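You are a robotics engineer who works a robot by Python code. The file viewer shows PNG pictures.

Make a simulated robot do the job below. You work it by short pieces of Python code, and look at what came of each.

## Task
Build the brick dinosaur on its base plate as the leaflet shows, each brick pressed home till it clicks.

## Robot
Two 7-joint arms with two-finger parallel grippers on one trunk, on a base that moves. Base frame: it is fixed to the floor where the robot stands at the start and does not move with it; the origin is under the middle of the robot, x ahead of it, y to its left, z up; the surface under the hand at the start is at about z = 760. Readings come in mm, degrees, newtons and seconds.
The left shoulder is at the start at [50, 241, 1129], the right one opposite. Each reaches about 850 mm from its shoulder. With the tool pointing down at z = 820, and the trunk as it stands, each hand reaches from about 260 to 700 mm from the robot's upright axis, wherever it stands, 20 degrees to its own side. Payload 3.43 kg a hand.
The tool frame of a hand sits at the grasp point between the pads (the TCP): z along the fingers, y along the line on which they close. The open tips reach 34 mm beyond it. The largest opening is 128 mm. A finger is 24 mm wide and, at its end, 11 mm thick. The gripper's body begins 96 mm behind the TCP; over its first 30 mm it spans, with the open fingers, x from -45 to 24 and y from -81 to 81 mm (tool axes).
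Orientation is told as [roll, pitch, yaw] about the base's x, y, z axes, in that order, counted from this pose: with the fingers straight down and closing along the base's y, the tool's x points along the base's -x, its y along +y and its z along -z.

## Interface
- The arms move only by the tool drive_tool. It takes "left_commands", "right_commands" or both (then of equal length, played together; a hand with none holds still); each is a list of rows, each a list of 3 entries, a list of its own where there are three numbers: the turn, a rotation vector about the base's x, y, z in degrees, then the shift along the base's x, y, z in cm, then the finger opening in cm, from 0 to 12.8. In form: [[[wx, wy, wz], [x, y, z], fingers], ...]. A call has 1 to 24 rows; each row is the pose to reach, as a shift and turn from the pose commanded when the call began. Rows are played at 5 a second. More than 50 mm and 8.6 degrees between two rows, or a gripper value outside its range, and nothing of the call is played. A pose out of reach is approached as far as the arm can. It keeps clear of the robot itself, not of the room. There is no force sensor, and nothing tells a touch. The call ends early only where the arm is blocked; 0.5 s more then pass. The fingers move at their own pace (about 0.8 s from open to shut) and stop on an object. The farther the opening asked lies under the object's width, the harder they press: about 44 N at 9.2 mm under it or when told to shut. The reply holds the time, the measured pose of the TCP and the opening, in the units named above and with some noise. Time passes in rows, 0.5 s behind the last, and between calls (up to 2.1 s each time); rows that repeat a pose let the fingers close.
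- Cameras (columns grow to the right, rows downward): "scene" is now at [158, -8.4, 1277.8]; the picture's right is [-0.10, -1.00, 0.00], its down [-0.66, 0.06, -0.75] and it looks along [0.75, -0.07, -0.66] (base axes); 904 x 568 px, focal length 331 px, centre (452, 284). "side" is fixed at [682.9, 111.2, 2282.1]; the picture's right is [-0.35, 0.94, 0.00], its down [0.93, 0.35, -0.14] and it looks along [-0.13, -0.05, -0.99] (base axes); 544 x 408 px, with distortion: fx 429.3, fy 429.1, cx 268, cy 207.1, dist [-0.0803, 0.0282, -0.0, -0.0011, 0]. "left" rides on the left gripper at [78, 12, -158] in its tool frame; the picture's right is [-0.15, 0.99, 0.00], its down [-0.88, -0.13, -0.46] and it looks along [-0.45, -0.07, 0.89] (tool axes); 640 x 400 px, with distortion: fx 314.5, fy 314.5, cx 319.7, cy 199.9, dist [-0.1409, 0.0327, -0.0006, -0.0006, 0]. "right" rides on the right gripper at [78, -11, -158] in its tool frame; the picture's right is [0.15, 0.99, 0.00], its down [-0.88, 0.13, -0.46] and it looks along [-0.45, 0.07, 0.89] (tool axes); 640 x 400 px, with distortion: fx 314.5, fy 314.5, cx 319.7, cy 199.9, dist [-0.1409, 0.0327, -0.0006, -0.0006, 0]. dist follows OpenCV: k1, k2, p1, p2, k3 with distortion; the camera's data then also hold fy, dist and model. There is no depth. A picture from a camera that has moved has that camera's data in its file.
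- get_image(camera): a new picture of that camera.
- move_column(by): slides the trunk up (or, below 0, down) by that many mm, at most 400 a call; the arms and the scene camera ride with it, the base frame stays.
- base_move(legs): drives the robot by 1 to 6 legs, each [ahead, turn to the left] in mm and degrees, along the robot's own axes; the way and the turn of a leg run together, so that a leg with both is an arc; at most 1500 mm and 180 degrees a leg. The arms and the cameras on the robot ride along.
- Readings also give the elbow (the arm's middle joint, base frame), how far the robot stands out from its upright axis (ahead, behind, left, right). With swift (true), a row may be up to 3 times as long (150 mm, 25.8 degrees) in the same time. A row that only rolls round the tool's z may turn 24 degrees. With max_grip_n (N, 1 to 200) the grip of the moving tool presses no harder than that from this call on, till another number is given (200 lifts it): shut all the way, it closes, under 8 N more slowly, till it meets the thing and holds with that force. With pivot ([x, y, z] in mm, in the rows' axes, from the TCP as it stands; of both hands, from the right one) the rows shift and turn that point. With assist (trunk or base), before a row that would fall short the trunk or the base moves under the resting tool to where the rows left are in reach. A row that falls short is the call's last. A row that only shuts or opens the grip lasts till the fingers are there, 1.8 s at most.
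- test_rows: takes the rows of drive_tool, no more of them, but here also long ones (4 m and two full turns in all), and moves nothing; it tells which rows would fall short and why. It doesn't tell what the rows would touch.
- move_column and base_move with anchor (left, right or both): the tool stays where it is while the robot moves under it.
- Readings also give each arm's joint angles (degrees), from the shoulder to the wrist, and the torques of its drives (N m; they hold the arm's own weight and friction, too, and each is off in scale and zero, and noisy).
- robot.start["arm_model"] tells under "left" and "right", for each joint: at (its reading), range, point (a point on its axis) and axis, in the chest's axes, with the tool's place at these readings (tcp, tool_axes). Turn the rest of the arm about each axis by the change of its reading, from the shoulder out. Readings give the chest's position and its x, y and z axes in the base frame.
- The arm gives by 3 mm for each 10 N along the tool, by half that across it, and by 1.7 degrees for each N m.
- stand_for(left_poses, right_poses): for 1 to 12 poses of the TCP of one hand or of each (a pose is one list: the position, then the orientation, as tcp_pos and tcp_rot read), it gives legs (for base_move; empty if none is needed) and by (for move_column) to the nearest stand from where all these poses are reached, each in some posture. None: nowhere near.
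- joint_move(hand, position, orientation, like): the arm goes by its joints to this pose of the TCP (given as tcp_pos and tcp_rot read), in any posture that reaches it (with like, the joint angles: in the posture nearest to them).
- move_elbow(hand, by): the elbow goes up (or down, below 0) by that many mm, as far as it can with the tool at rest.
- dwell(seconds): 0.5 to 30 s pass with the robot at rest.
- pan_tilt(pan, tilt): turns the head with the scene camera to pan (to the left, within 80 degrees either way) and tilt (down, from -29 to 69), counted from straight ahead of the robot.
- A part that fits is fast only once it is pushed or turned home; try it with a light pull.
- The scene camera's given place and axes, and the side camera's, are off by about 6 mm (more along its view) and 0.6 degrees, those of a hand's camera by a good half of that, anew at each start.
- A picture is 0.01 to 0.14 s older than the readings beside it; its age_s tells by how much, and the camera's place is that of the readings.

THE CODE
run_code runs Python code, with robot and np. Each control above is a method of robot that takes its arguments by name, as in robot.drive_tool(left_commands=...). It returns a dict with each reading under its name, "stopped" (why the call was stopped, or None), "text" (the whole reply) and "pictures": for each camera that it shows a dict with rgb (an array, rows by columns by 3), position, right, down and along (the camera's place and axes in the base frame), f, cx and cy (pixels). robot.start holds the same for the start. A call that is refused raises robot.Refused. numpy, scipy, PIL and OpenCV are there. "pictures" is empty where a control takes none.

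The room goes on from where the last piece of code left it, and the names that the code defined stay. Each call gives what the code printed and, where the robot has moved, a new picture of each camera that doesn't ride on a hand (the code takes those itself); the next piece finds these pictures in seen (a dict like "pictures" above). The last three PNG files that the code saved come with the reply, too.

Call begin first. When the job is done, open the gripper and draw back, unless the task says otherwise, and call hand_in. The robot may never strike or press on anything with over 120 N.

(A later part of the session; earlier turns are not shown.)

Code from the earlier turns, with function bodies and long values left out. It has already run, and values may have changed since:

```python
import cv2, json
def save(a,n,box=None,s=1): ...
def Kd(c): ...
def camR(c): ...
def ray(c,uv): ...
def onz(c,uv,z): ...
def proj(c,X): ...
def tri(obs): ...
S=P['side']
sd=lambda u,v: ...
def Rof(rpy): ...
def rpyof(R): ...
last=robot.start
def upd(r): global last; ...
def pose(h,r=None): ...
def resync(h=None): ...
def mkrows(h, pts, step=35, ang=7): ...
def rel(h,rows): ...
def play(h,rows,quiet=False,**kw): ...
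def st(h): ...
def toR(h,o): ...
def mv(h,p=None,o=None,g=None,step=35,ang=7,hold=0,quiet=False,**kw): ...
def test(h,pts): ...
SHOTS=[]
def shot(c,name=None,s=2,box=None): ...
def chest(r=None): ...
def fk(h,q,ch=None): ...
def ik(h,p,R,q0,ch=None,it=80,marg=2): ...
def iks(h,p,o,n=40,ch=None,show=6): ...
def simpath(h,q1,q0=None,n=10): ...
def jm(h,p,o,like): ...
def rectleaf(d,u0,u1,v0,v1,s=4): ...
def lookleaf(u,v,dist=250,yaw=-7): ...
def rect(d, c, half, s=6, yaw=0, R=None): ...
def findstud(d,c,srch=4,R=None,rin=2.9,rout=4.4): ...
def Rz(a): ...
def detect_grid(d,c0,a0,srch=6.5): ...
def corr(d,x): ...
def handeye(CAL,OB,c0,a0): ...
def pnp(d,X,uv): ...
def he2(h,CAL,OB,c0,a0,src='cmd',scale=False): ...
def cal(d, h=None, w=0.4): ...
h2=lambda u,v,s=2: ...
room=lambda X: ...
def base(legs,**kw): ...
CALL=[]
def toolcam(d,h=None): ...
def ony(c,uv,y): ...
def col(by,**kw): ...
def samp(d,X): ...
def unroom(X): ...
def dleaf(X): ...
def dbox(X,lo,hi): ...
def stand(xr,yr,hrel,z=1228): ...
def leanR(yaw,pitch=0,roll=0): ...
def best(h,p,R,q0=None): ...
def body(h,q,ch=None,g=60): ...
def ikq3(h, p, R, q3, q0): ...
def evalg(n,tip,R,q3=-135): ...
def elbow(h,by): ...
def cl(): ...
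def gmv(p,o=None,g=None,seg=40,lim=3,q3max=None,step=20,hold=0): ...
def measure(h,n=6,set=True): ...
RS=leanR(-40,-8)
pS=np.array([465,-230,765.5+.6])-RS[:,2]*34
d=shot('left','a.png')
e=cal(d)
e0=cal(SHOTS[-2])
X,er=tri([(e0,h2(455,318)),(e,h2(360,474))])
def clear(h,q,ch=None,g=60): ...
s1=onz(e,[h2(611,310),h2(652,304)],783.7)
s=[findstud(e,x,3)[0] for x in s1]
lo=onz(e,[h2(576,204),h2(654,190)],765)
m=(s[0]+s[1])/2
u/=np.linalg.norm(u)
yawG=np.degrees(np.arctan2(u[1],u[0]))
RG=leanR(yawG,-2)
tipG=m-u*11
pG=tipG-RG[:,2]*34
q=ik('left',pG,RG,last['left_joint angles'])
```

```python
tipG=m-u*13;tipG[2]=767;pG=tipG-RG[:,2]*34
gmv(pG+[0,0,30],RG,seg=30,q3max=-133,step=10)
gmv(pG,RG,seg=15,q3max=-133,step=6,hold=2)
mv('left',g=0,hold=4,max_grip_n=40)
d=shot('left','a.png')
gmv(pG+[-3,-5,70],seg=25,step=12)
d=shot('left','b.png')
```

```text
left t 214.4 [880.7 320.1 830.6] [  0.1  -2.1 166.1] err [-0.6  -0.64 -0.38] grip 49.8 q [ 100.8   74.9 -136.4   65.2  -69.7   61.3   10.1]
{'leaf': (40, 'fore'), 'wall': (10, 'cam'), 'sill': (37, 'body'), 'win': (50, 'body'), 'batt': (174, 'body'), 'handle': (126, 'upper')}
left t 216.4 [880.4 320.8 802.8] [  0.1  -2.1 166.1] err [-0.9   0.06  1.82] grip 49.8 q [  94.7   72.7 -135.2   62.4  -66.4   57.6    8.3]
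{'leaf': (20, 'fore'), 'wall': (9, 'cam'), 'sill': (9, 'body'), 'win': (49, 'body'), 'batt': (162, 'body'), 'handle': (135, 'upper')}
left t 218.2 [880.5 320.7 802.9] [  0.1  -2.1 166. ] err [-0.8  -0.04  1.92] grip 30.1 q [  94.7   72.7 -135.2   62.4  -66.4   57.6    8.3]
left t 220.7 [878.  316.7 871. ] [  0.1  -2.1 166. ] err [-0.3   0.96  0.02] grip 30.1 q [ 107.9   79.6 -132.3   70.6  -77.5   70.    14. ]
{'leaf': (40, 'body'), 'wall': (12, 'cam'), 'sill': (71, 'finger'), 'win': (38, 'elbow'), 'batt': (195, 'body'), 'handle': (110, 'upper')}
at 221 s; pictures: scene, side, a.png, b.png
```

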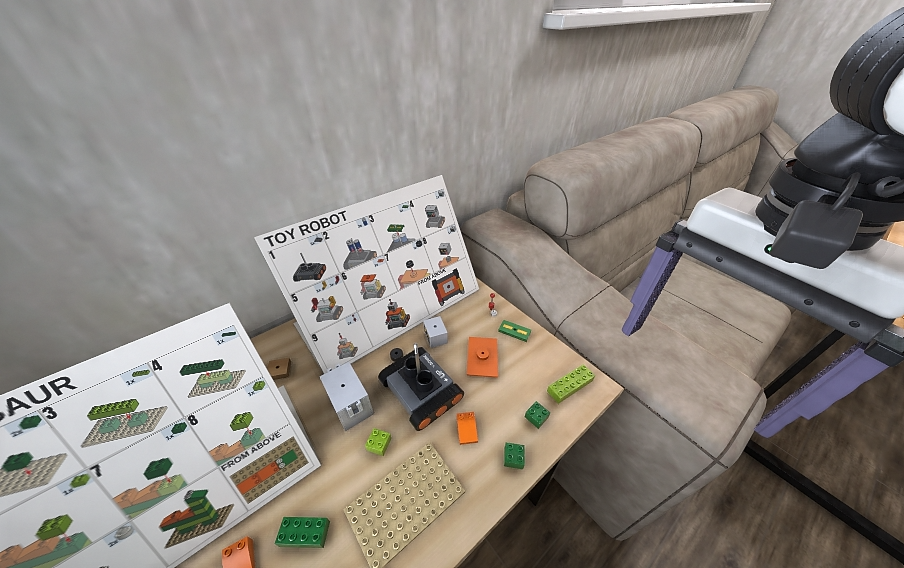

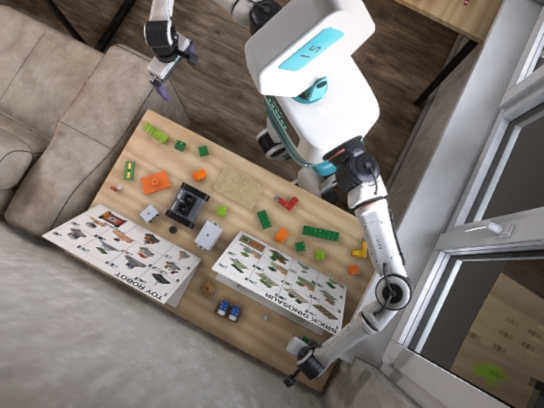

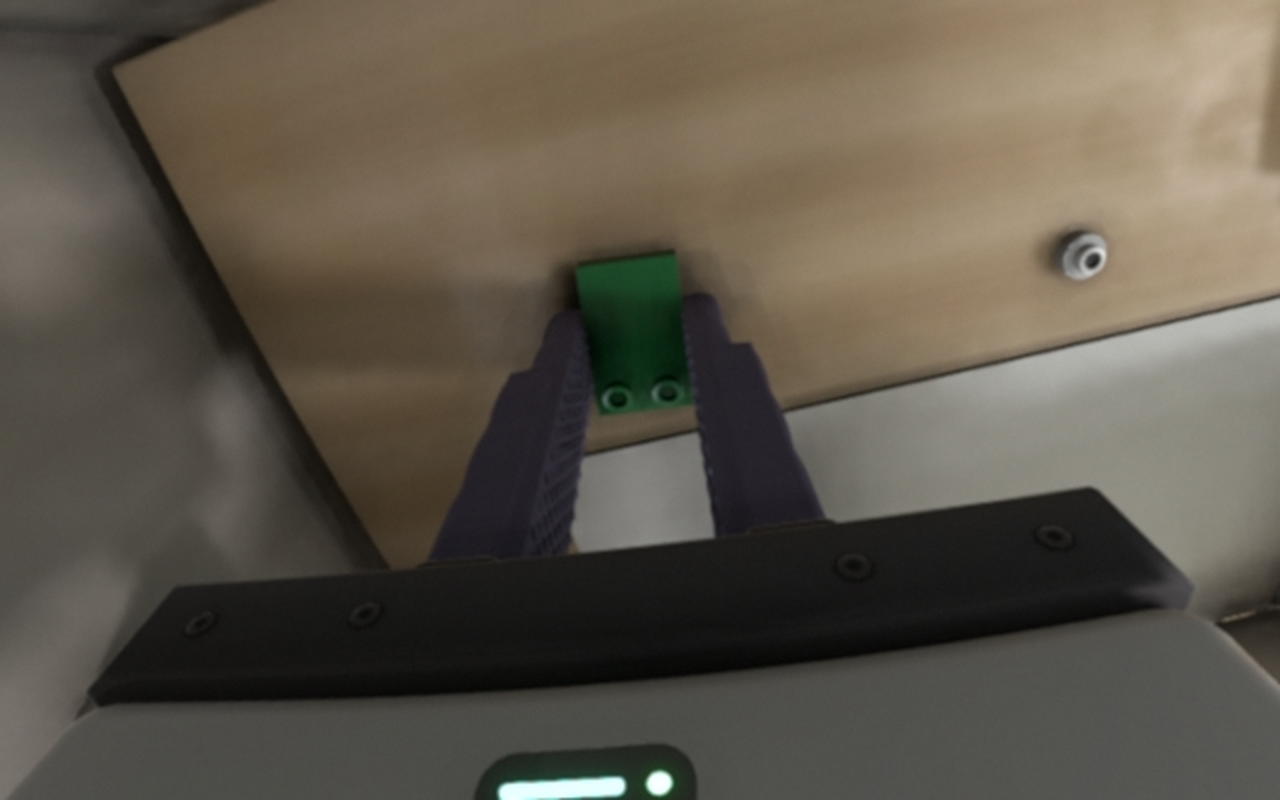

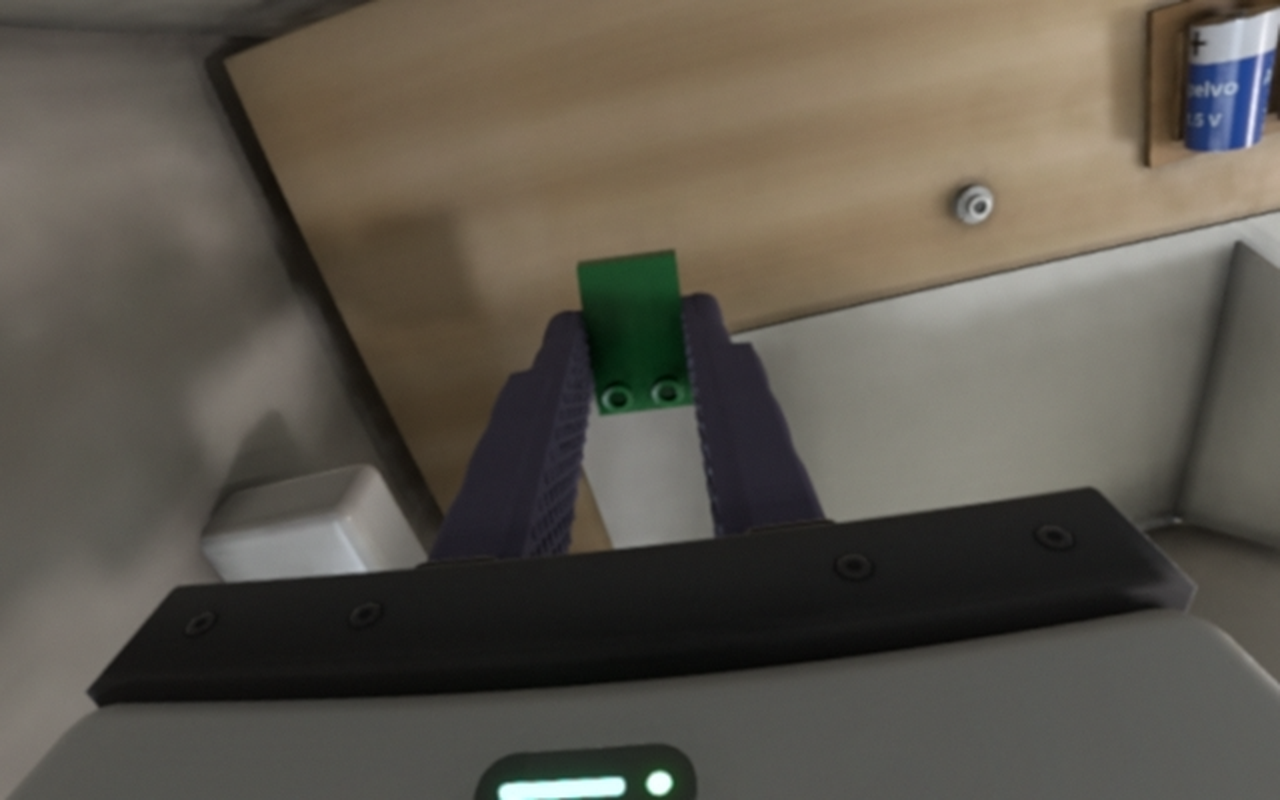

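```python
gmv((872,290,960),seg=45)
gmv((865,230,1085),seg=45)
gmv((700,80,1090),leanR(130,-2),seg=80,step=35)
RS=leanR(100,-2);pS=np.array([455,-305,767+.5])-RS[:,2]*34
r=test('left',[((520,-150,1030),RS),(pS+[0,0,150],RS),(pS,RS)])
assert 'every row' in r['text']
mv('left',(520,-150,1030),RS);mv('left',pS+[0,0,150],RS);mv('left',pS+[0,0,25],RS,hold=2)
d=shot('left','a.png')
```

```text
left t 223.2 [871.3 290.7 962. ] [  0.1  -2.1 166. ] err [-0.7  0.7  2. ] grip 30.1 q [ 118.1   81.9 -124.5   76.9  -84.    86.3   20.2]
{'leaf': (51, 'body'), 'wall': (14, 'cam'), 'sill': (107, 'finger'), 'win': (29, 'elbow'), 'batt': (204, 'finger'), 'handle': (100, 'upper')}
left t 226.4 [ 864.9  231.5 1085.4] [  0.2  -2.2 166. ] err [-0.1  1.5  0.4] grip 30.1 q [ 125.2   73.  -115.2   74.9  -81.7  102.8   27.3]
{'leaf': (74, 'finger'), 'wall': (12, 'cam'), 'sill': (227, 'finger'), 'win': (59, 'elbow'), 'batt': (247, 'finger'), 'handle': (125, 'upper')}
left t 229.7 [ 699.2   79.1 1090.9] [  0.3  -2.2 130.4] err [-0.8 -0.9  0.9] grip 30.1 q [ 125.7   63.7 -111.2  108.4  -70.6   97.6   33.9]
{'leaf': (53, 'finger'), 'wall': (187, 'cam'), 'sill': (332, 'upper'), 'win': (98, 'elbow'), 'batt': (250, 'finger'), 'handle': (152, 'upper')}
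left hand would fall short: row 3 (row 3: the arm would meet the robot's body; short by 87.0 mm and 0.0 degrees; the last pose is in reach with the trunk moved by -150.0 mm; with assist the robot looks for a place from which the rows are in reach)
Traceback (most recent call last):
  File "code43", line 7, in <module>
    assert 'every row' in r['text']
           ^^^^^^^^^^^^^^^^^^^^^^^^
AssertionError
at 230 s; pictures: scene, side
```

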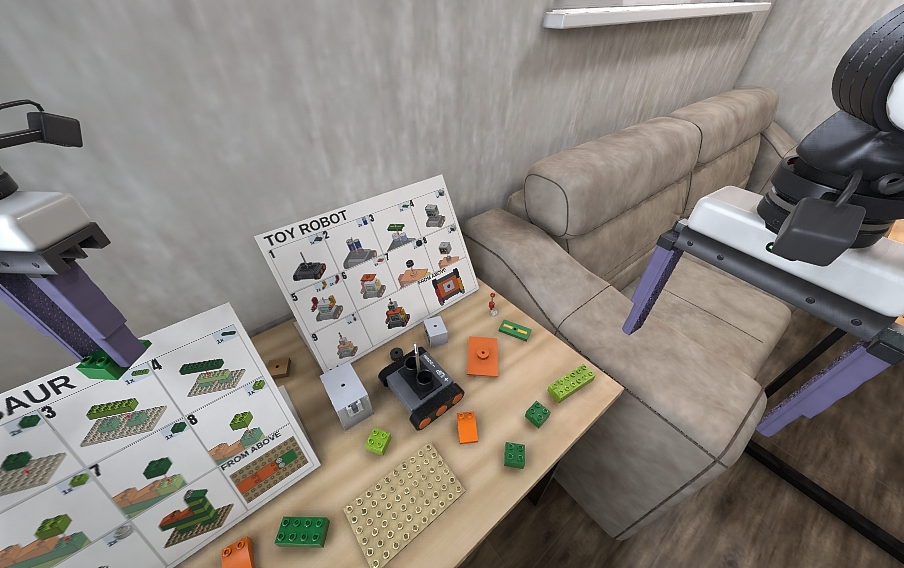

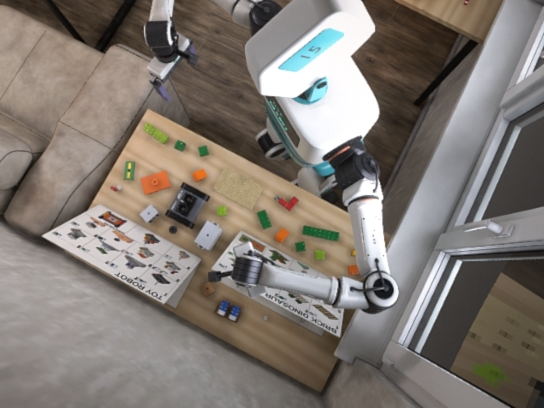

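```python
def topmap(d,x0,x1,y0,y1,z,s=2,grid=50):
    Y,X=np.meshgrid(np.arange(y1,y0,-1/s),np.arange(x1,x0,-1/s))
    uv=proj(d,np.stack([X,Y,np.full_like(X,z)],-1).reshape(-1,3)).reshape(*X.shape,2).astype(np.float32)
    im=cv2.remap(d['rgb'],uv[...,0],uv[...,1],cv2.INTER_CUBIC).copy()
    for x in range(int(np.ceil(x0/grid))*grid,int(x1),grid):
        v=int((x1-x)*s);im[v:v+1,::4]=0;cv2.putText(im,str(x),(2,v-2),0,.45,(0,0,255),1)
    for y in range(int(np.ceil(y0/grid))*grid,int(y1),grid):
        u=int((y1-y)*s);im[::4,u:u+1]=0;cv2.putText(im,str(y),(u+2,12),0,.45,(0,0,255),1)
    return im
save(topmap(cal(CALL[0]),300,700,-400,300,765),'a.png')
for p in [(415,40),(395,-190),(560,-35),(440,190)]:
    print(p);test('left',[((520,-50,1030),RS),(np.r_[p,950],RS),(np.r_[p,801],RS)])
```

```text
(415, 40)
left hand would fall short: row 2 (row 2: joint 4 at its end (1 is at the shoulder); short by 11.0 mm and 0.0 degrees; another posture of the arm reaches the last pose; with assist the robot looks for a place from which the rows are in reach)
(395, -190)
every row is in reach
(560, -35)
every row is in reach
(440, 190)
left hand would fall short: row 2, 3 (row 2: joint 4 at its end (1 is at the shoulder); short by 148.0 mm and 0.0 degrees; no clear posture reaches the last pose from here; it does with the base -100.0 mm ahead and 0.0 to the left; it does with the tool turned by [9.0, 12.0, 0.0] degrees about the base axes; with assist the robot looks for a place from which the rows are in reach)
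at 230 s; pictures: scene, side, a.png
```

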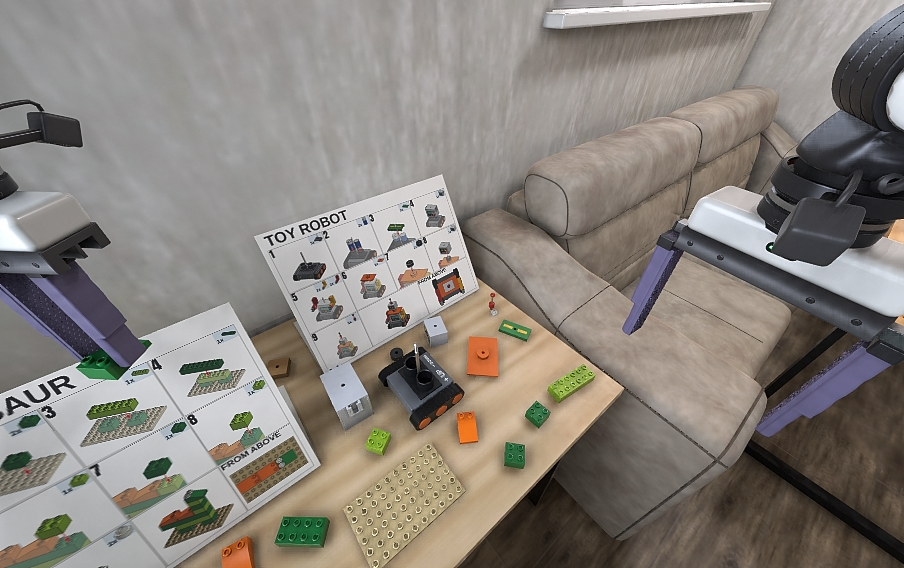

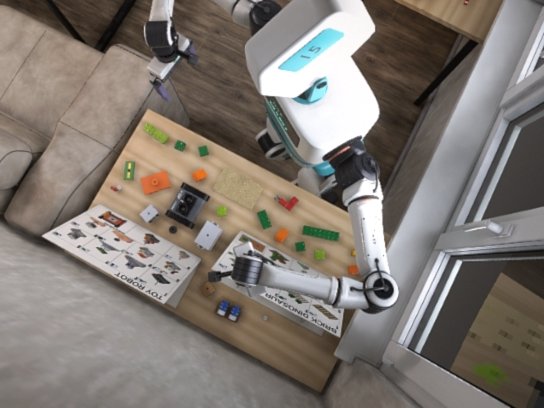

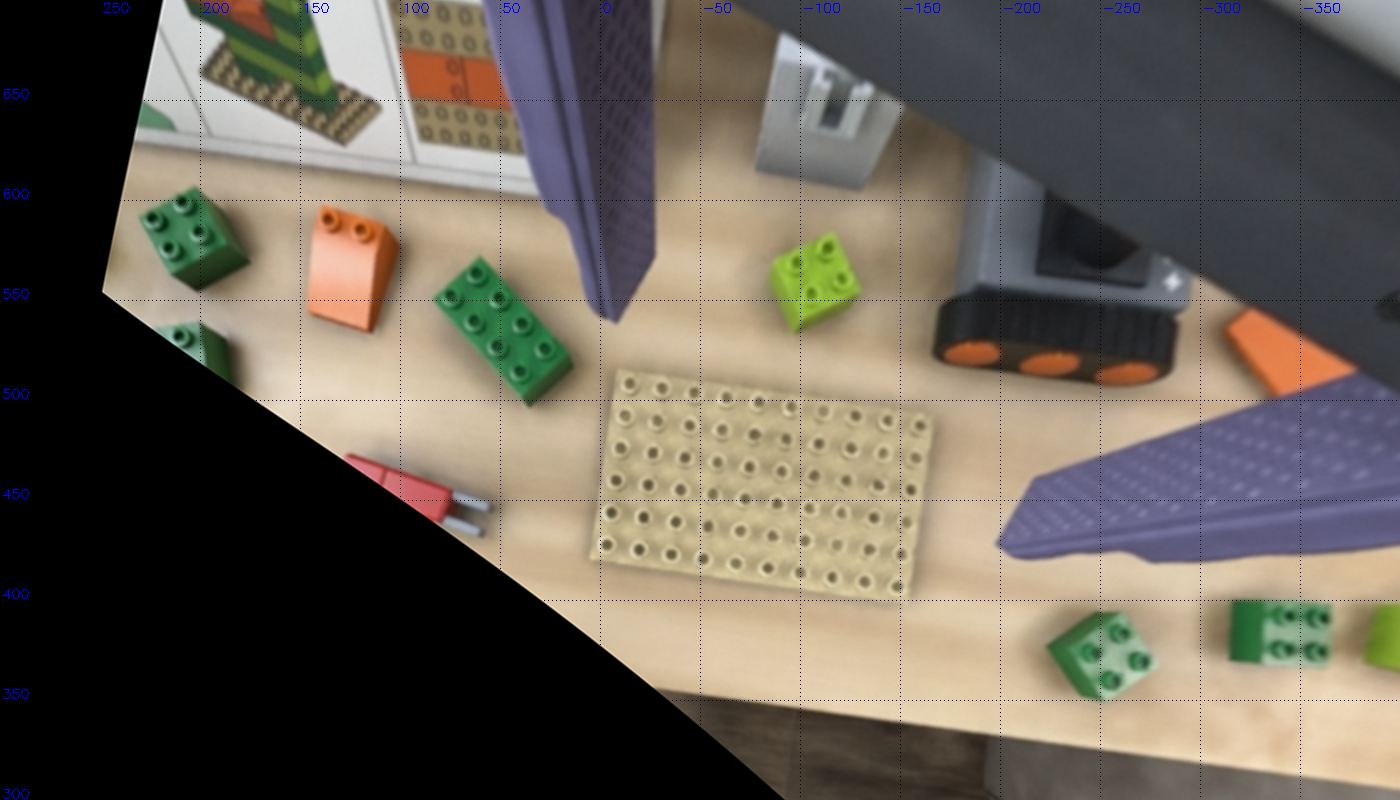

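```python
RS=leanR(88,-2);pS=np.array([553,-42,767+.8])-RS[:,2]*34
gmv((560,-42,1050),RS,seg=80,step=35)
gmv(pS+[0,0,25],RS,seg=80,step=30,hold=2)
d=shot('left','b.png',s=1.5)
mv('left',pS+[0,0,.5],RS,step=8,hold=2)
mv('left',g=46,hold=2); mv('left',pS+[0,0,60],RS,step=15); d=shot('left','a.png',s=1.5)
```

```text
left t 233.3 [ 559.7  -43.2 1050.3] [ 0.4 -2.2 88. ] err [-0.3 -1.2  0.3] grip 30.1 q [ 116.3   37.8 -104.7  115.9  -69.5   84.8   22.7]
{'leaf': (139, 'finger'), 'wall': (258, 'elbow'), 'sill': (337, 'upper'), 'win': (234, 'elbow'), 'batt': (306, 'finger'), 'handle': (212, 'upper')}
left t 236.5 [551.1 -42.9 825.8] [ 0.4 -2.2 88. ] err [-1.86  0.29 -0.98] grip 30.1 q [  92.8   31.  -121.3  112.4  -98.3   63.2   31.2]
{'leaf': (37, 'finger'), 'wall': (237, 'elbow'), 'sill': (334, 'upper'), 'win': (270, 'upper'), 'batt': (208, 'body'), 'handle': (216, 'upper')}
left t 237.8 [551.9 -43.  802.2] [ 0.4 -2.2 88. ] err [-1.06  0.19 -0.08] grip 30.1 q [  89.7   29.9 -122.3  109.8 -100.8   61.4   31.2]
left t 239.0 [552.4 -42.7 802.3] [ 0.4 -2.2 88. ] err [-0.56  0.49  0.02] grip 46.3 q [  89.7   30.  -122.3  109.8 -100.8   61.4   31.1]
left t 240.3 [551.9 -41.4 862.5] [ 0.3 -1.9 88. ] err [-1.06  1.79  0.72] grip 46.3 q [  95.9   32.7 -119.1  114.9  -95.2   66.    30.5]
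at 240 s; pictures: scene, side, b.png, a.png
```

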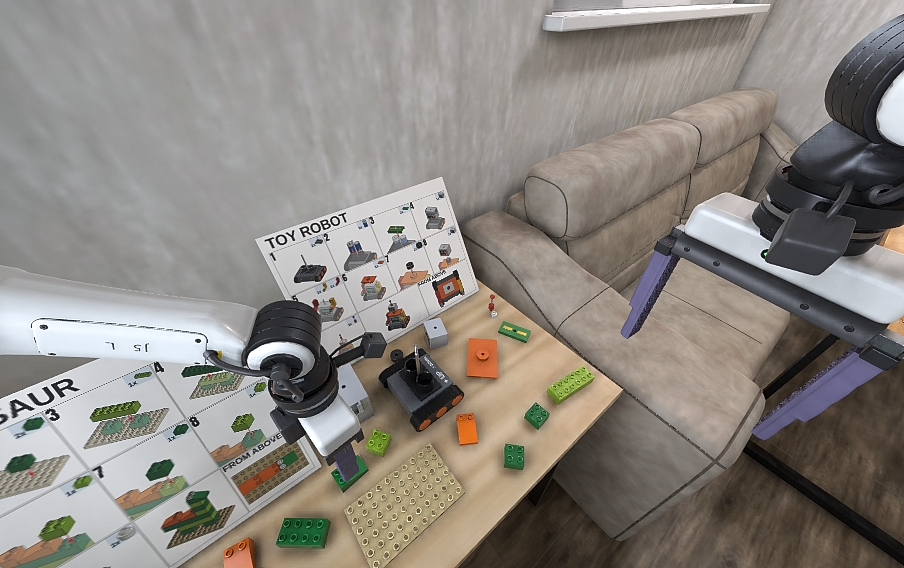

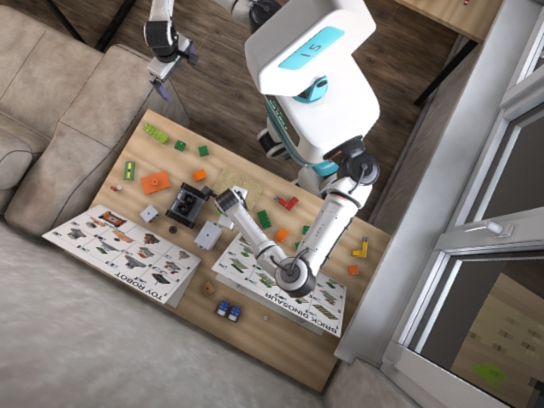

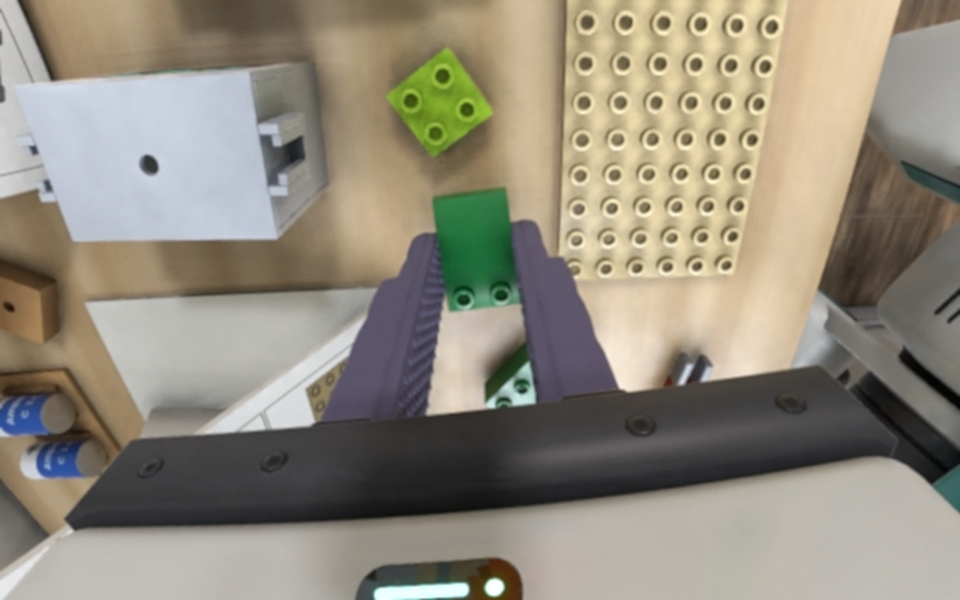

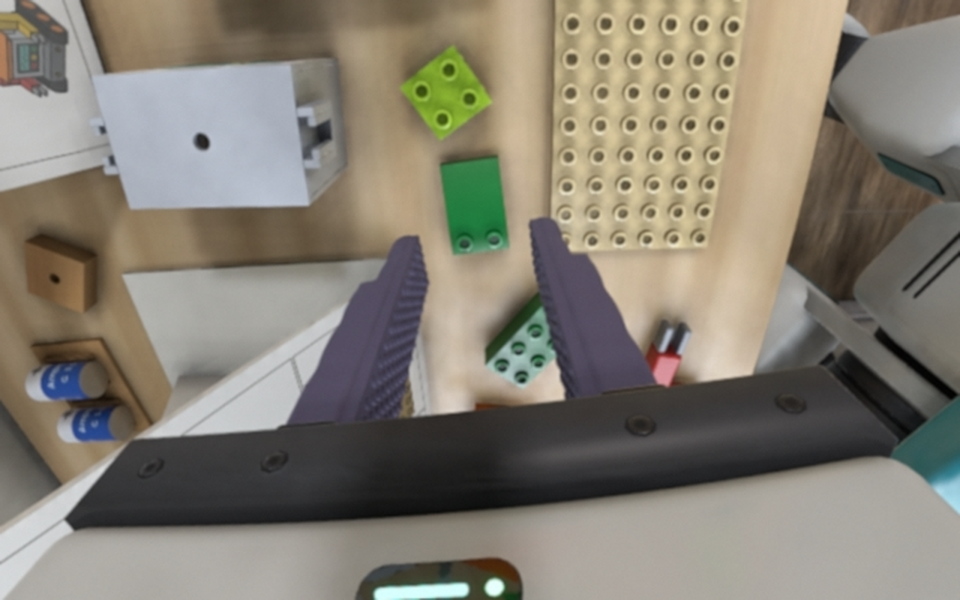

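```python
gmv((560,-42,1070),leanR(110),seg=100,step=35)
RE=leanR(172,-2)
gmv((780,100,1090),RE,g=36,seg=80,step=35)
gmv((845,168,1075),RE,seg=50)
gmv((848,170,930),seg=50,q3max=-122)
gmv((850,170,840),seg=30,q3max=-132,hold=3)
d=shot('left','a.png');e=cal(d)
obs=[]
for s_ in SHOTS[-12:]:
    if s_['cam']!='left' or s_['cmd']['left'][0][0]<800: continue
    e=cal(s_);uv=proj(e,[849.3,169.8,771])[0]
    p,uv,n=findstud(e,np.array([849.3,169.8,771]),4)
    print(s_['i'],p,n)
    if n>.6: obs.append((e,uv))
print(tri(obs))
```

```text
left t 243.0 [ 557.2  -40.9 1069.7] [  0.   -0.2 110.2] err [-2.8  1.1 -0.3] grip 46.3 q [ 117.4   39.3 -103.2  117.1  -69.    85.    45.3]
{'leaf': (130, 'finger'), 'wall': (258, 'elbow'), 'sill': (342, 'upper'), 'win': (225, 'elbow'), 'batt': (301, 'finger'), 'handle': (210, 'upper')}
left t 248.4 [ 781.   101.3 1090.1] [  0.3  -2.3 172.3] err [1.  1.3 0.1] grip 36.2 q [ 123.2   64.2 -113.8   92.5  -73.7   96.9   59.2]
{'leaf': (28, 'finger'), 'wall': (79, 'cam'), 'sill': (327, 'finger'), 'win': (98, 'elbow'), 'batt': (221, 'finger'), 'handle': (152, 'upper')}
left t 250.4 [ 845.4  169.  1075.6] [  0.3  -2.2 172.2] err [0.4 1.  0.6] grip 36.2 q [ 120.6   68.9 -113.6   80.4  -78.7   98.3   42.9]
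{'leaf': (58, 'finger'), 'wall': (24, 'cam'), 'sill': (256, 'finger'), 'win': (79, 'elbow'), 'batt': (206, 'finger'), 'handle': (140, 'upper')}
elbow None [644.4, 385.8, 1296.6] [ 132.7   65.9 -131.1   80.5  -72.4   93.2   41.6] [0.2 1.4 0.4]
left t 254.4 [848.9 171.1 930.1] [  0.2  -2.2 172.1] err [0.9 1.1 0.1] grip 36.2 q [ 108.3   69.3 -123.2   82.4  -79.6   76.7   42.5]
{'leaf': (31, 'body'), 'wall': (22, 'cam'), 'sill': (202, 'finger'), 'win': (81, 'elbow'), 'batt': (74, 'finger'), 'handle': (144, 'upper')}
elbow None [655.2, 372.0, 1263.2] [ 119.3   65.8 -139.5   82.6  -73.1   71.3   41.2] [0.8 0.8 0.5]
elbow None [671.1, 350.2, 1250.2] [ 108.9   62.1 -141.4   78.4  -70.5   60.2   39.2] [-1.6  0.6  0.1]
left t 260.1 [850.4 170.4 840.3] [  0.1  -2.1 172.1] err [0.4 0.4 0.3] grip 36.2 q [ 105.7   61.1 -140.8   76.9  -69.9   58.1   38.7]
{'leaf': (36, 'flange'), 'wall': (21, 'cam'), 'sill': (167, 'body'), 'win': (118, 'elbow'), 'batt': (39, 'finger'), 'handle': (168, 'upper')}
43 [849.47 170.01 771.  ] 0.8210527
44 [849.43 169.   771.  ] 0.86543214
45 [849.46 169.03 771.  ] 0.8675517
48 [850.97 170.93 771.  ] 0.6854648
49 [851.01 170.45 771.  ] 0.7764803
50 [851.42 171.48 771.  ] 0.7861828
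51 [851.46 170.49 771.  ] 0.74917805
54 [851.76 170.75 771.  ] 0.8086947
(array([850.06, 169.98, 768.5 ]), [np.float64(0.7835073802140228), np.float64(1.1822227020234473), np.float64(1.1134528450566705), np.float64(0.2862285753824296), np.float64(0.8770954457983658), np.float64(0.12373646690013312), np.float64(0.889130959339331), np.float64(1.7342462490947868)])
at 260 s; pictures: scene, side, a.png
```

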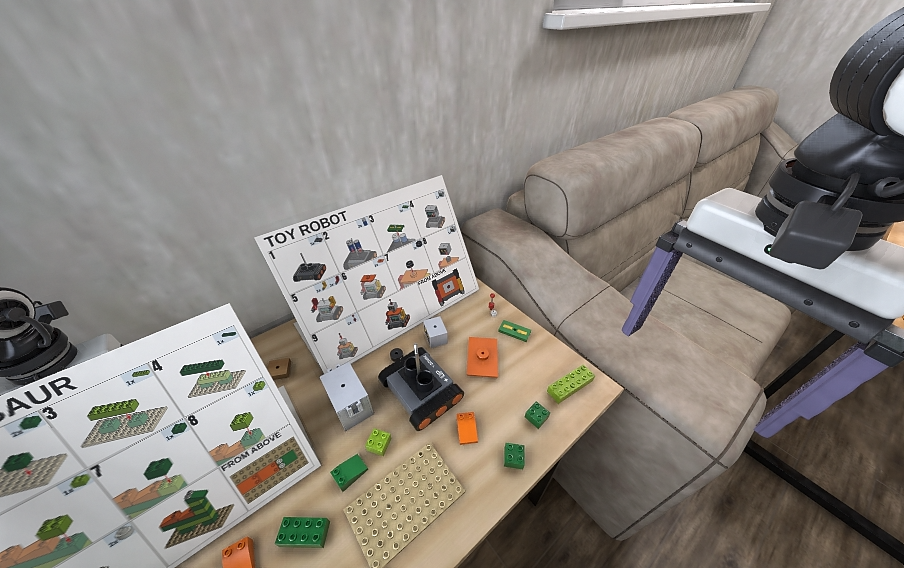

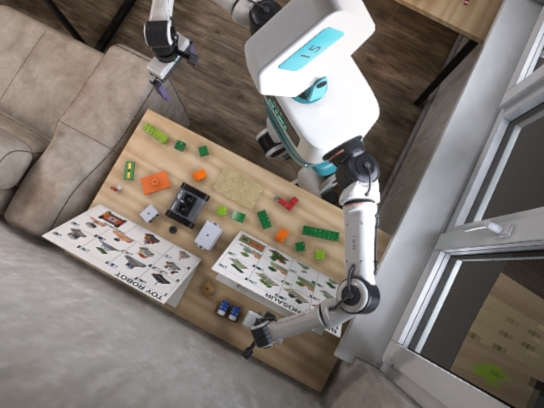

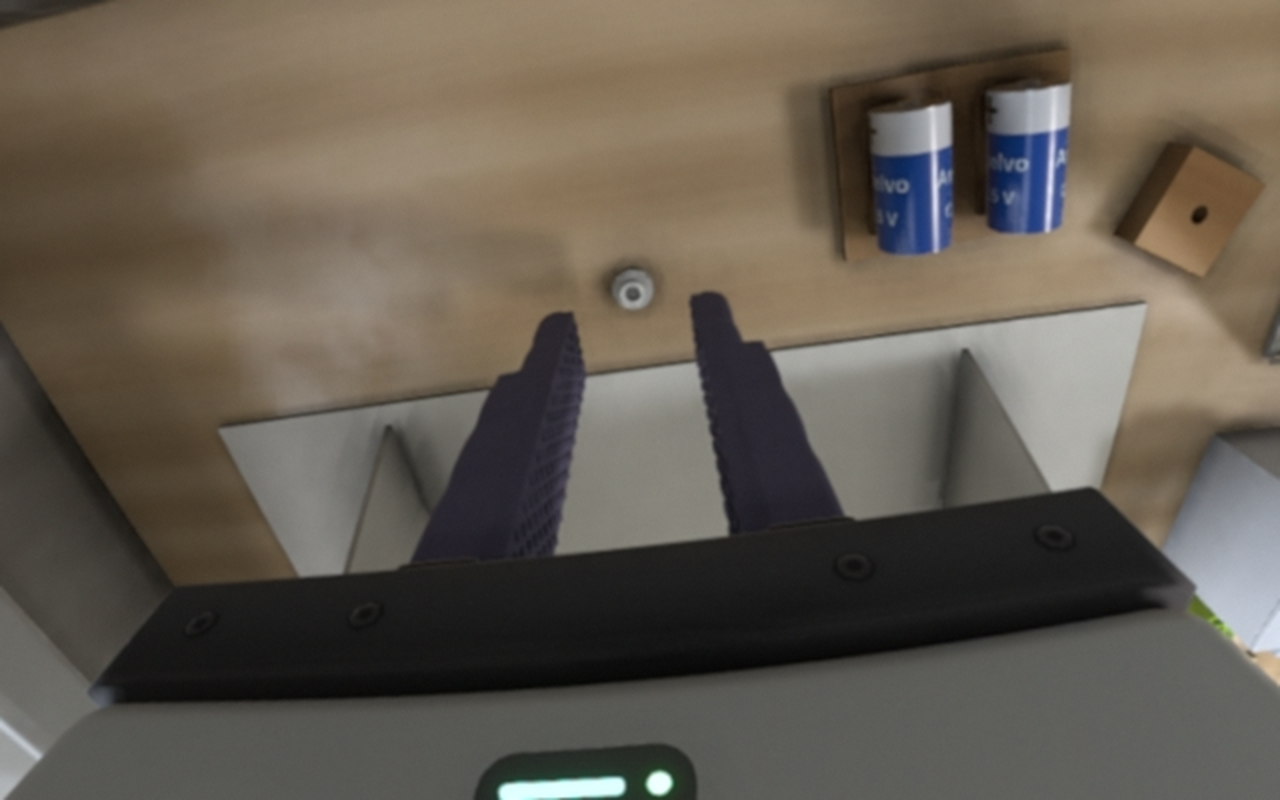

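```python
pE=np.array([851.2,170.6,761.2])-RE[:,2]*34
gmv(pE+[0,0,20],RE,seg=30,q3max=-134,step=10)
gmv(pE,RE,seg=10,q3max=-134,step=5,hold=2)
d=shot('left','a.png',box=(240,110,400,230),s=6)
mv('left',g=0,hold=4,max_grip_n=15)
d=shot('left','b.png',box=(240,110,400,230),s=6)
gmv(pE+[0,0,25],seg=25,step=8,hold=1)
d=shot('left','c.png',box=(240,110,400,230),s=6)
```

```text
left t 261.1 [852.4 170.9 815.3] [  0.1  -2.2 172. ] err [0.02 0.47 0.12] grip 36.2 q [  98.7   60.4 -136.1   73.5  -70.6   56.6   37.5]
{'leaf': (31, 'fore'), 'wall': (18, 'cam'), 'sill': (161, 'body'), 'win': (124, 'elbow'), 'batt': (40, 'finger'), 'handle': (172, 'upper')}
left t 262.8 [852.6 171.5 795.5] [  0.2  -2.  172.2] err [0.22 1.07 0.32] grip 36.2 q [  95.2   59.1 -135.5   71.4  -69.6   54.2   36.6]
{'leaf': (18, 'fore'), 'wall': (18, 'cam'), 'sill': (159, 'body'), 'win': (131, 'elbow'), 'batt': (40, 'finger'), 'handle': (176, 'upper')}
left t 265.6 [852.6 171.4 795.3] [  0.2  -2.  172.2] err [0.22 0.97 0.12] grip 15.3 q [  95.1   59.1 -135.5   71.4  -69.6   54.2   36.6]
left t 266.8 [853.3 171.5 819.5] [  0.3  -2.  172.2] err [ 0.92  1.07 -0.68] grip 15.3 q [  99.2   60.9 -135.4   73.9  -71.2   57.4   37.8]
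{'leaf': (35, 'fore'), 'wall': (17, 'cam'), 'sill': (162, 'body'), 'win': (122, 'elbow'), 'batt': (57, 'finger'), 'handle': (170, 'upper')}
at 267 s; pictures: scene, side, a.png, b.png, c.png
```

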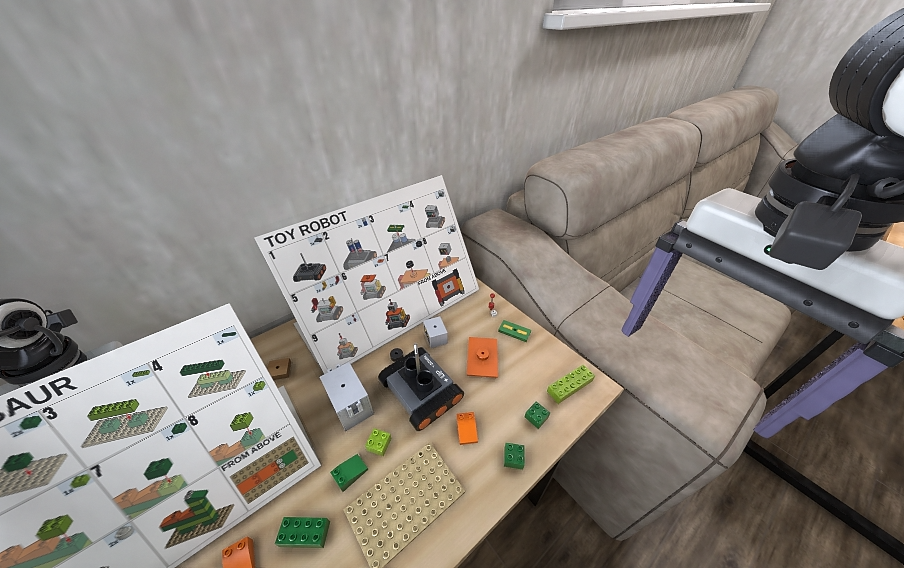

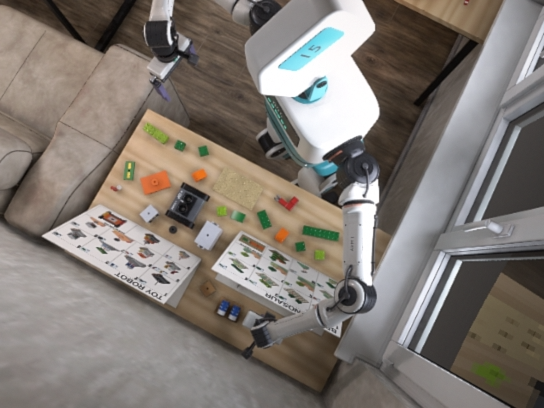

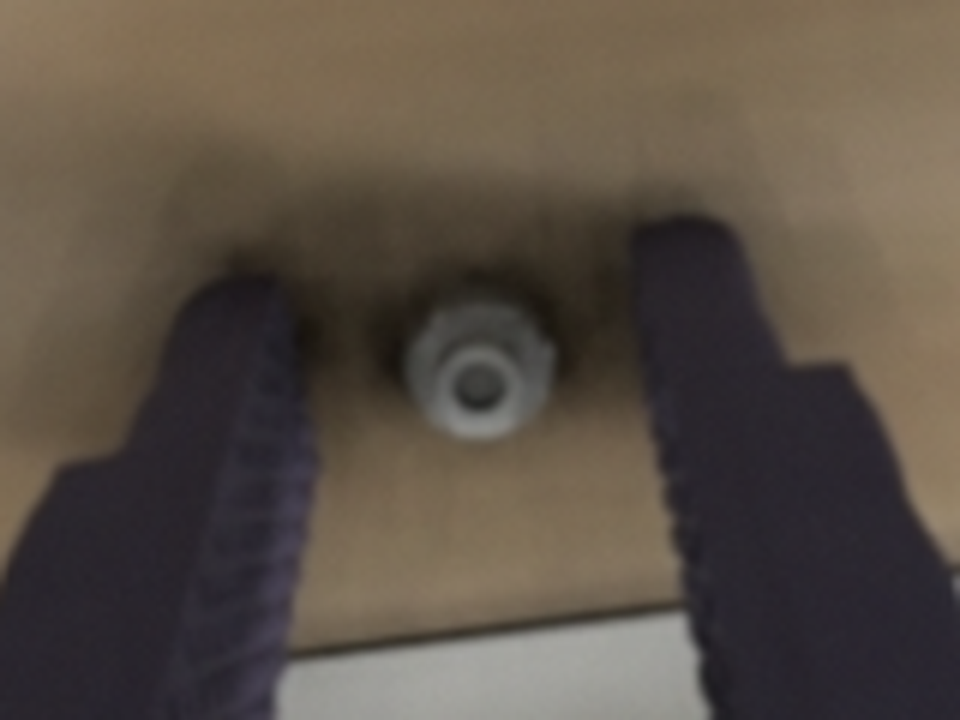

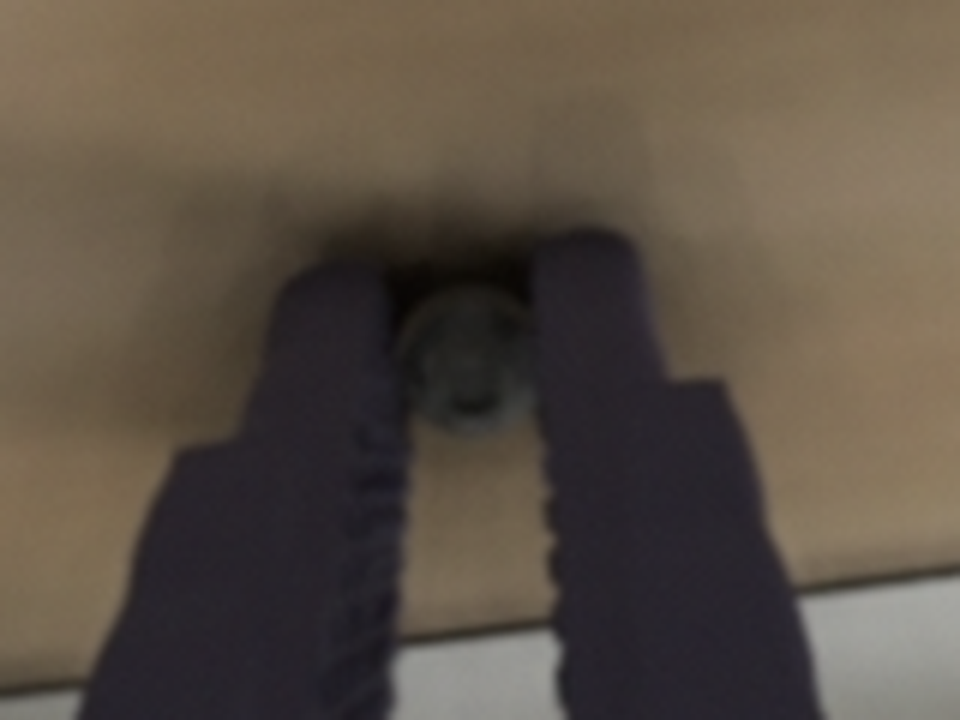

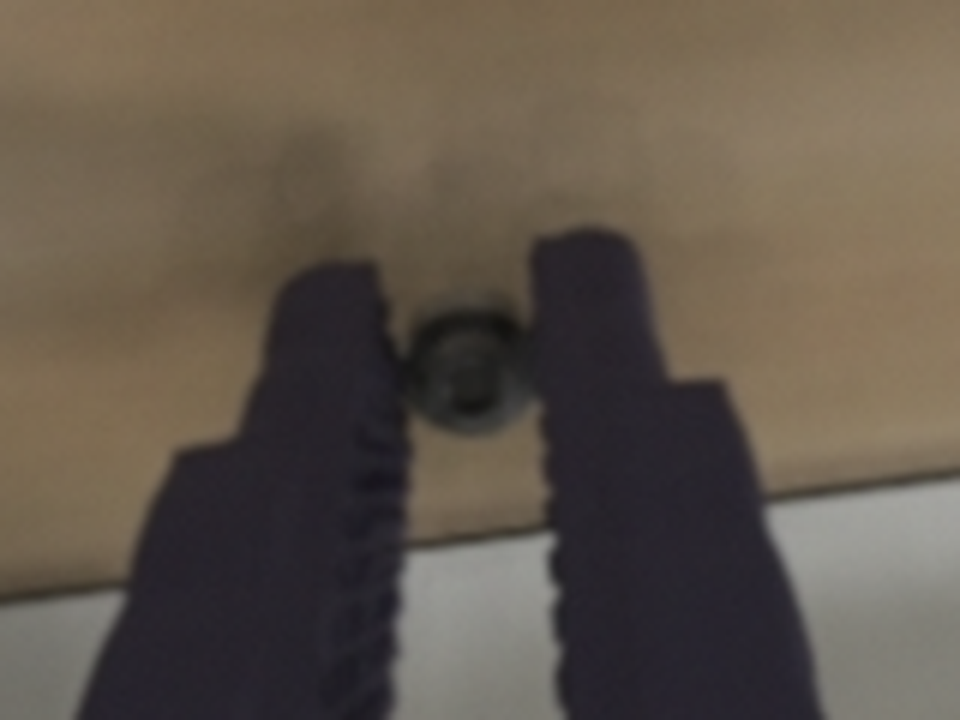

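```python
gmv((850,170,930),seg=40,step=15)
gmv((848,165,1080),seg=50,step=20)
gmv((680,50,1085),leanR(130,-2),seg=80,step=30)
RS=leanR(120,-2);pS=np.array([405,-195,761.2+.3])-RS[:,2]*34
r=test('left',[((480,-150,1030),RS),(pS+[0,0,100],RS),(pS,RS)])
assert 'every row' in r['text']
mv('left',(480,-150,1030),RS,step=30);mv('left',pS+[0,0,100],RS,step=30);mv('left',pS+[0,0,20],RS,step=20,hold=2)
d=shot('left','b.png',s=2)
```

```text
left t 270.0 [850.9 172.2 929.5] [  0.2  -2.1 172.2] err [ 0.9  2.2 -0.5] grip 15.3 q [ 109.8   68.7 -125.5   81.6  -78.6   75.9   41.8]
{'leaf': (33, 'body'), 'wall': (19, 'cam'), 'sill': (210, 'body'), 'win': (84, 'elbow'), 'batt': (86, 'finger'), 'handle': (146, 'upper')}
left t 273.5 [ 847.5  166.5 1081.5] [  0.4  -2.1 172.2] err [-0.5  1.5  1.5] grip 15.3 q [ 121.8   67.6 -114.    78.9  -78.    99.3   42.5]
{'leaf': (64, 'finger'), 'wall': (20, 'cam'), 'sill': (276, 'finger'), 'win': (85, 'elbow'), 'batt': (214, 'finger'), 'handle': (145, 'upper')}
left t 276.9 [ 679.1   50.4 1085. ] [  0.   -1.9 130.1] err [-0.9  0.4  0. ] grip 15.3 q [ 123.3   59.  -109.9  109.9  -70.1   94.6   39.3]
{'leaf': (64, 'finger'), 'wall': (205, 'cam'), 'sill': (338, 'upper'), 'win': (122, 'elbow'), 'batt': (254, 'finger'), 'handle': (167, 'upper')}
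every row is in reach
left t 279.3 [ 477.4 -148.4 1030.3] [  0.   -2.4 120.3] err [-2.6  1.6  0.3] grip 15.3 q [ 113.7   12.9 -105.3  100.5  -66.3   78.2   62.5]
left t 281.0 [ 403.2 -195.2  897.6] [  0.1  -2.4 120.3] err [-2.39  0.83  2.12] grip 15.3 q [  99.8   -5.1 -113.3   90.8  -77.2   66.7   71.6]
left t 282.2 [ 404.3 -194.5  816.4] [  0.1  -2.4 120.2] err [-1.29  1.53  0.92] grip 15.3 q [  90.8   -8.  -120.2   85.1  -83.6   60.5   71.4]
at 282 s; pictures: scene, side, b.png
```

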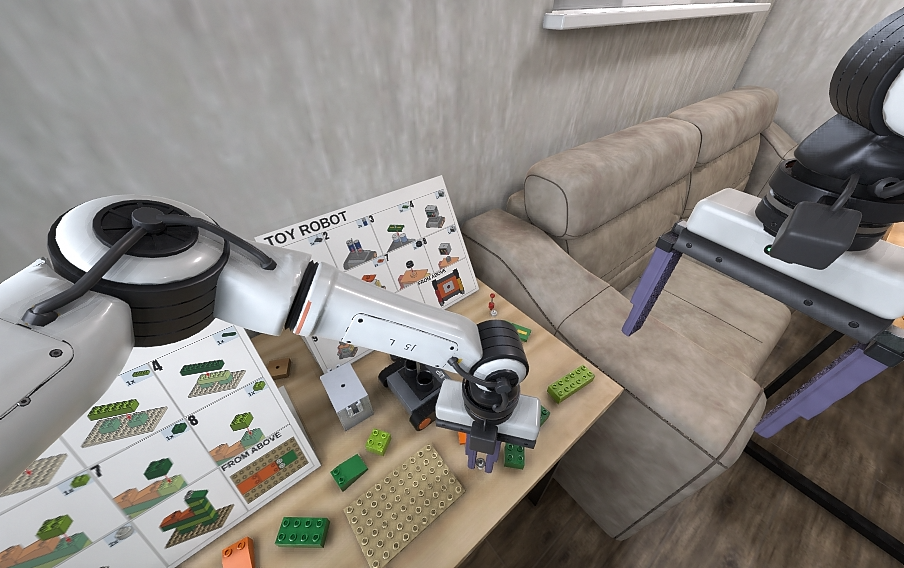

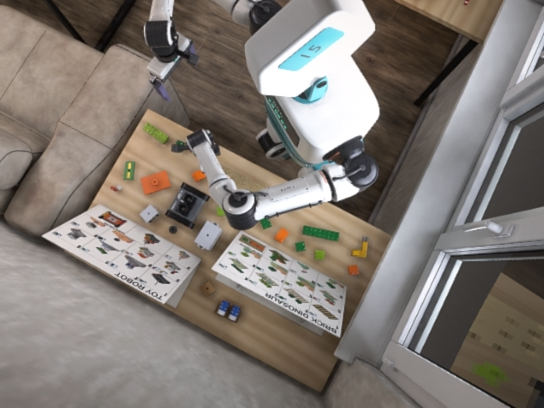

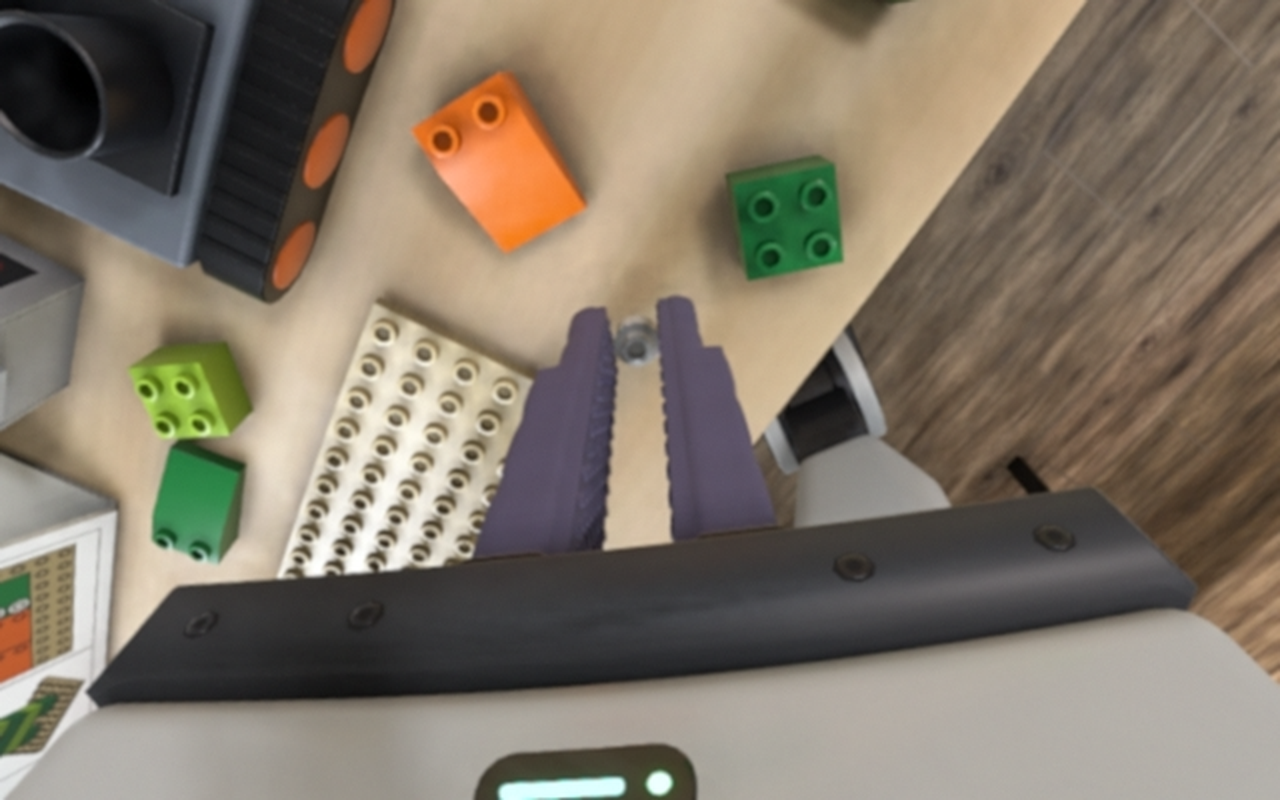

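```python
mv('left',pS+[0,0,.2],RS,step=7,hold=2)
mv('left',g=34,hold=2); mv('left',pS+[0,0,50],RS,step=15); d=shot('left','a.png',s=1.5)
mv('left',(430,-150,950),leanR(80));
cp,cR=chest();hd=last['robot x, y, heading'][2]
mv('left',cp*[1,1,0]+Rz(hd)@[380,120,0]+[0,0,1090],(0,0,hd+60)); print(last['stands out'])
base([[-120,0],[0,-53],[195,0],[0,86]]); print(room(chest()[0]))
```

```text
left t 283.3 [ 405.  -194.4  796.2] [  0.1  -2.4 120.2] err [-0.59  1.63  0.52] grip 15.3 q [  88.3   -8.7 -121.8   82.9  -85.    59.1   71. ]
left t 284.5 [ 405.  -194.4  796.3] [  0.1  -2.4 120.2] err [-0.59  1.63  0.62] grip 34.0 q [  88.3   -8.7 -121.8   82.9  -85.    59.1   71.1]
left t 285.8 [ 404.9 -195.2  844.7] [  0.1  -2.4 120.2] err [-0.69  0.83 -0.78] grip 34.0 q [  94.    -7.1 -118.4   87.3  -81.4   62.    71.6]
left t 287.4 [ 430.7 -148.9  950.4] [ 0.2  0.  79.8] err [0.7 1.1 0.4] grip 34.0 q [ 105.7    6.4 -109.3  105.5  -78.7   69.5   35. ]
left t 289.7 [ 550.3  -58.2 1089.5] [ 0.1 -0.3 19.3] err [-0.64  1.62 -0.5 ] grip 34.0 q [115.8  35.9 -96.6 113.1 -67.7  90.2 -44. ]
[447.0, 280.0, 467.0, 589.0]
None [83.3, -15.2, -5.1] [83.5, -19.0, 1205.8] [447.0, 280.0, 468.0, 589.0]
[  85.28   -7.79 1205.8 ]
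at 298 s; pictures: scene, side, a.png
```

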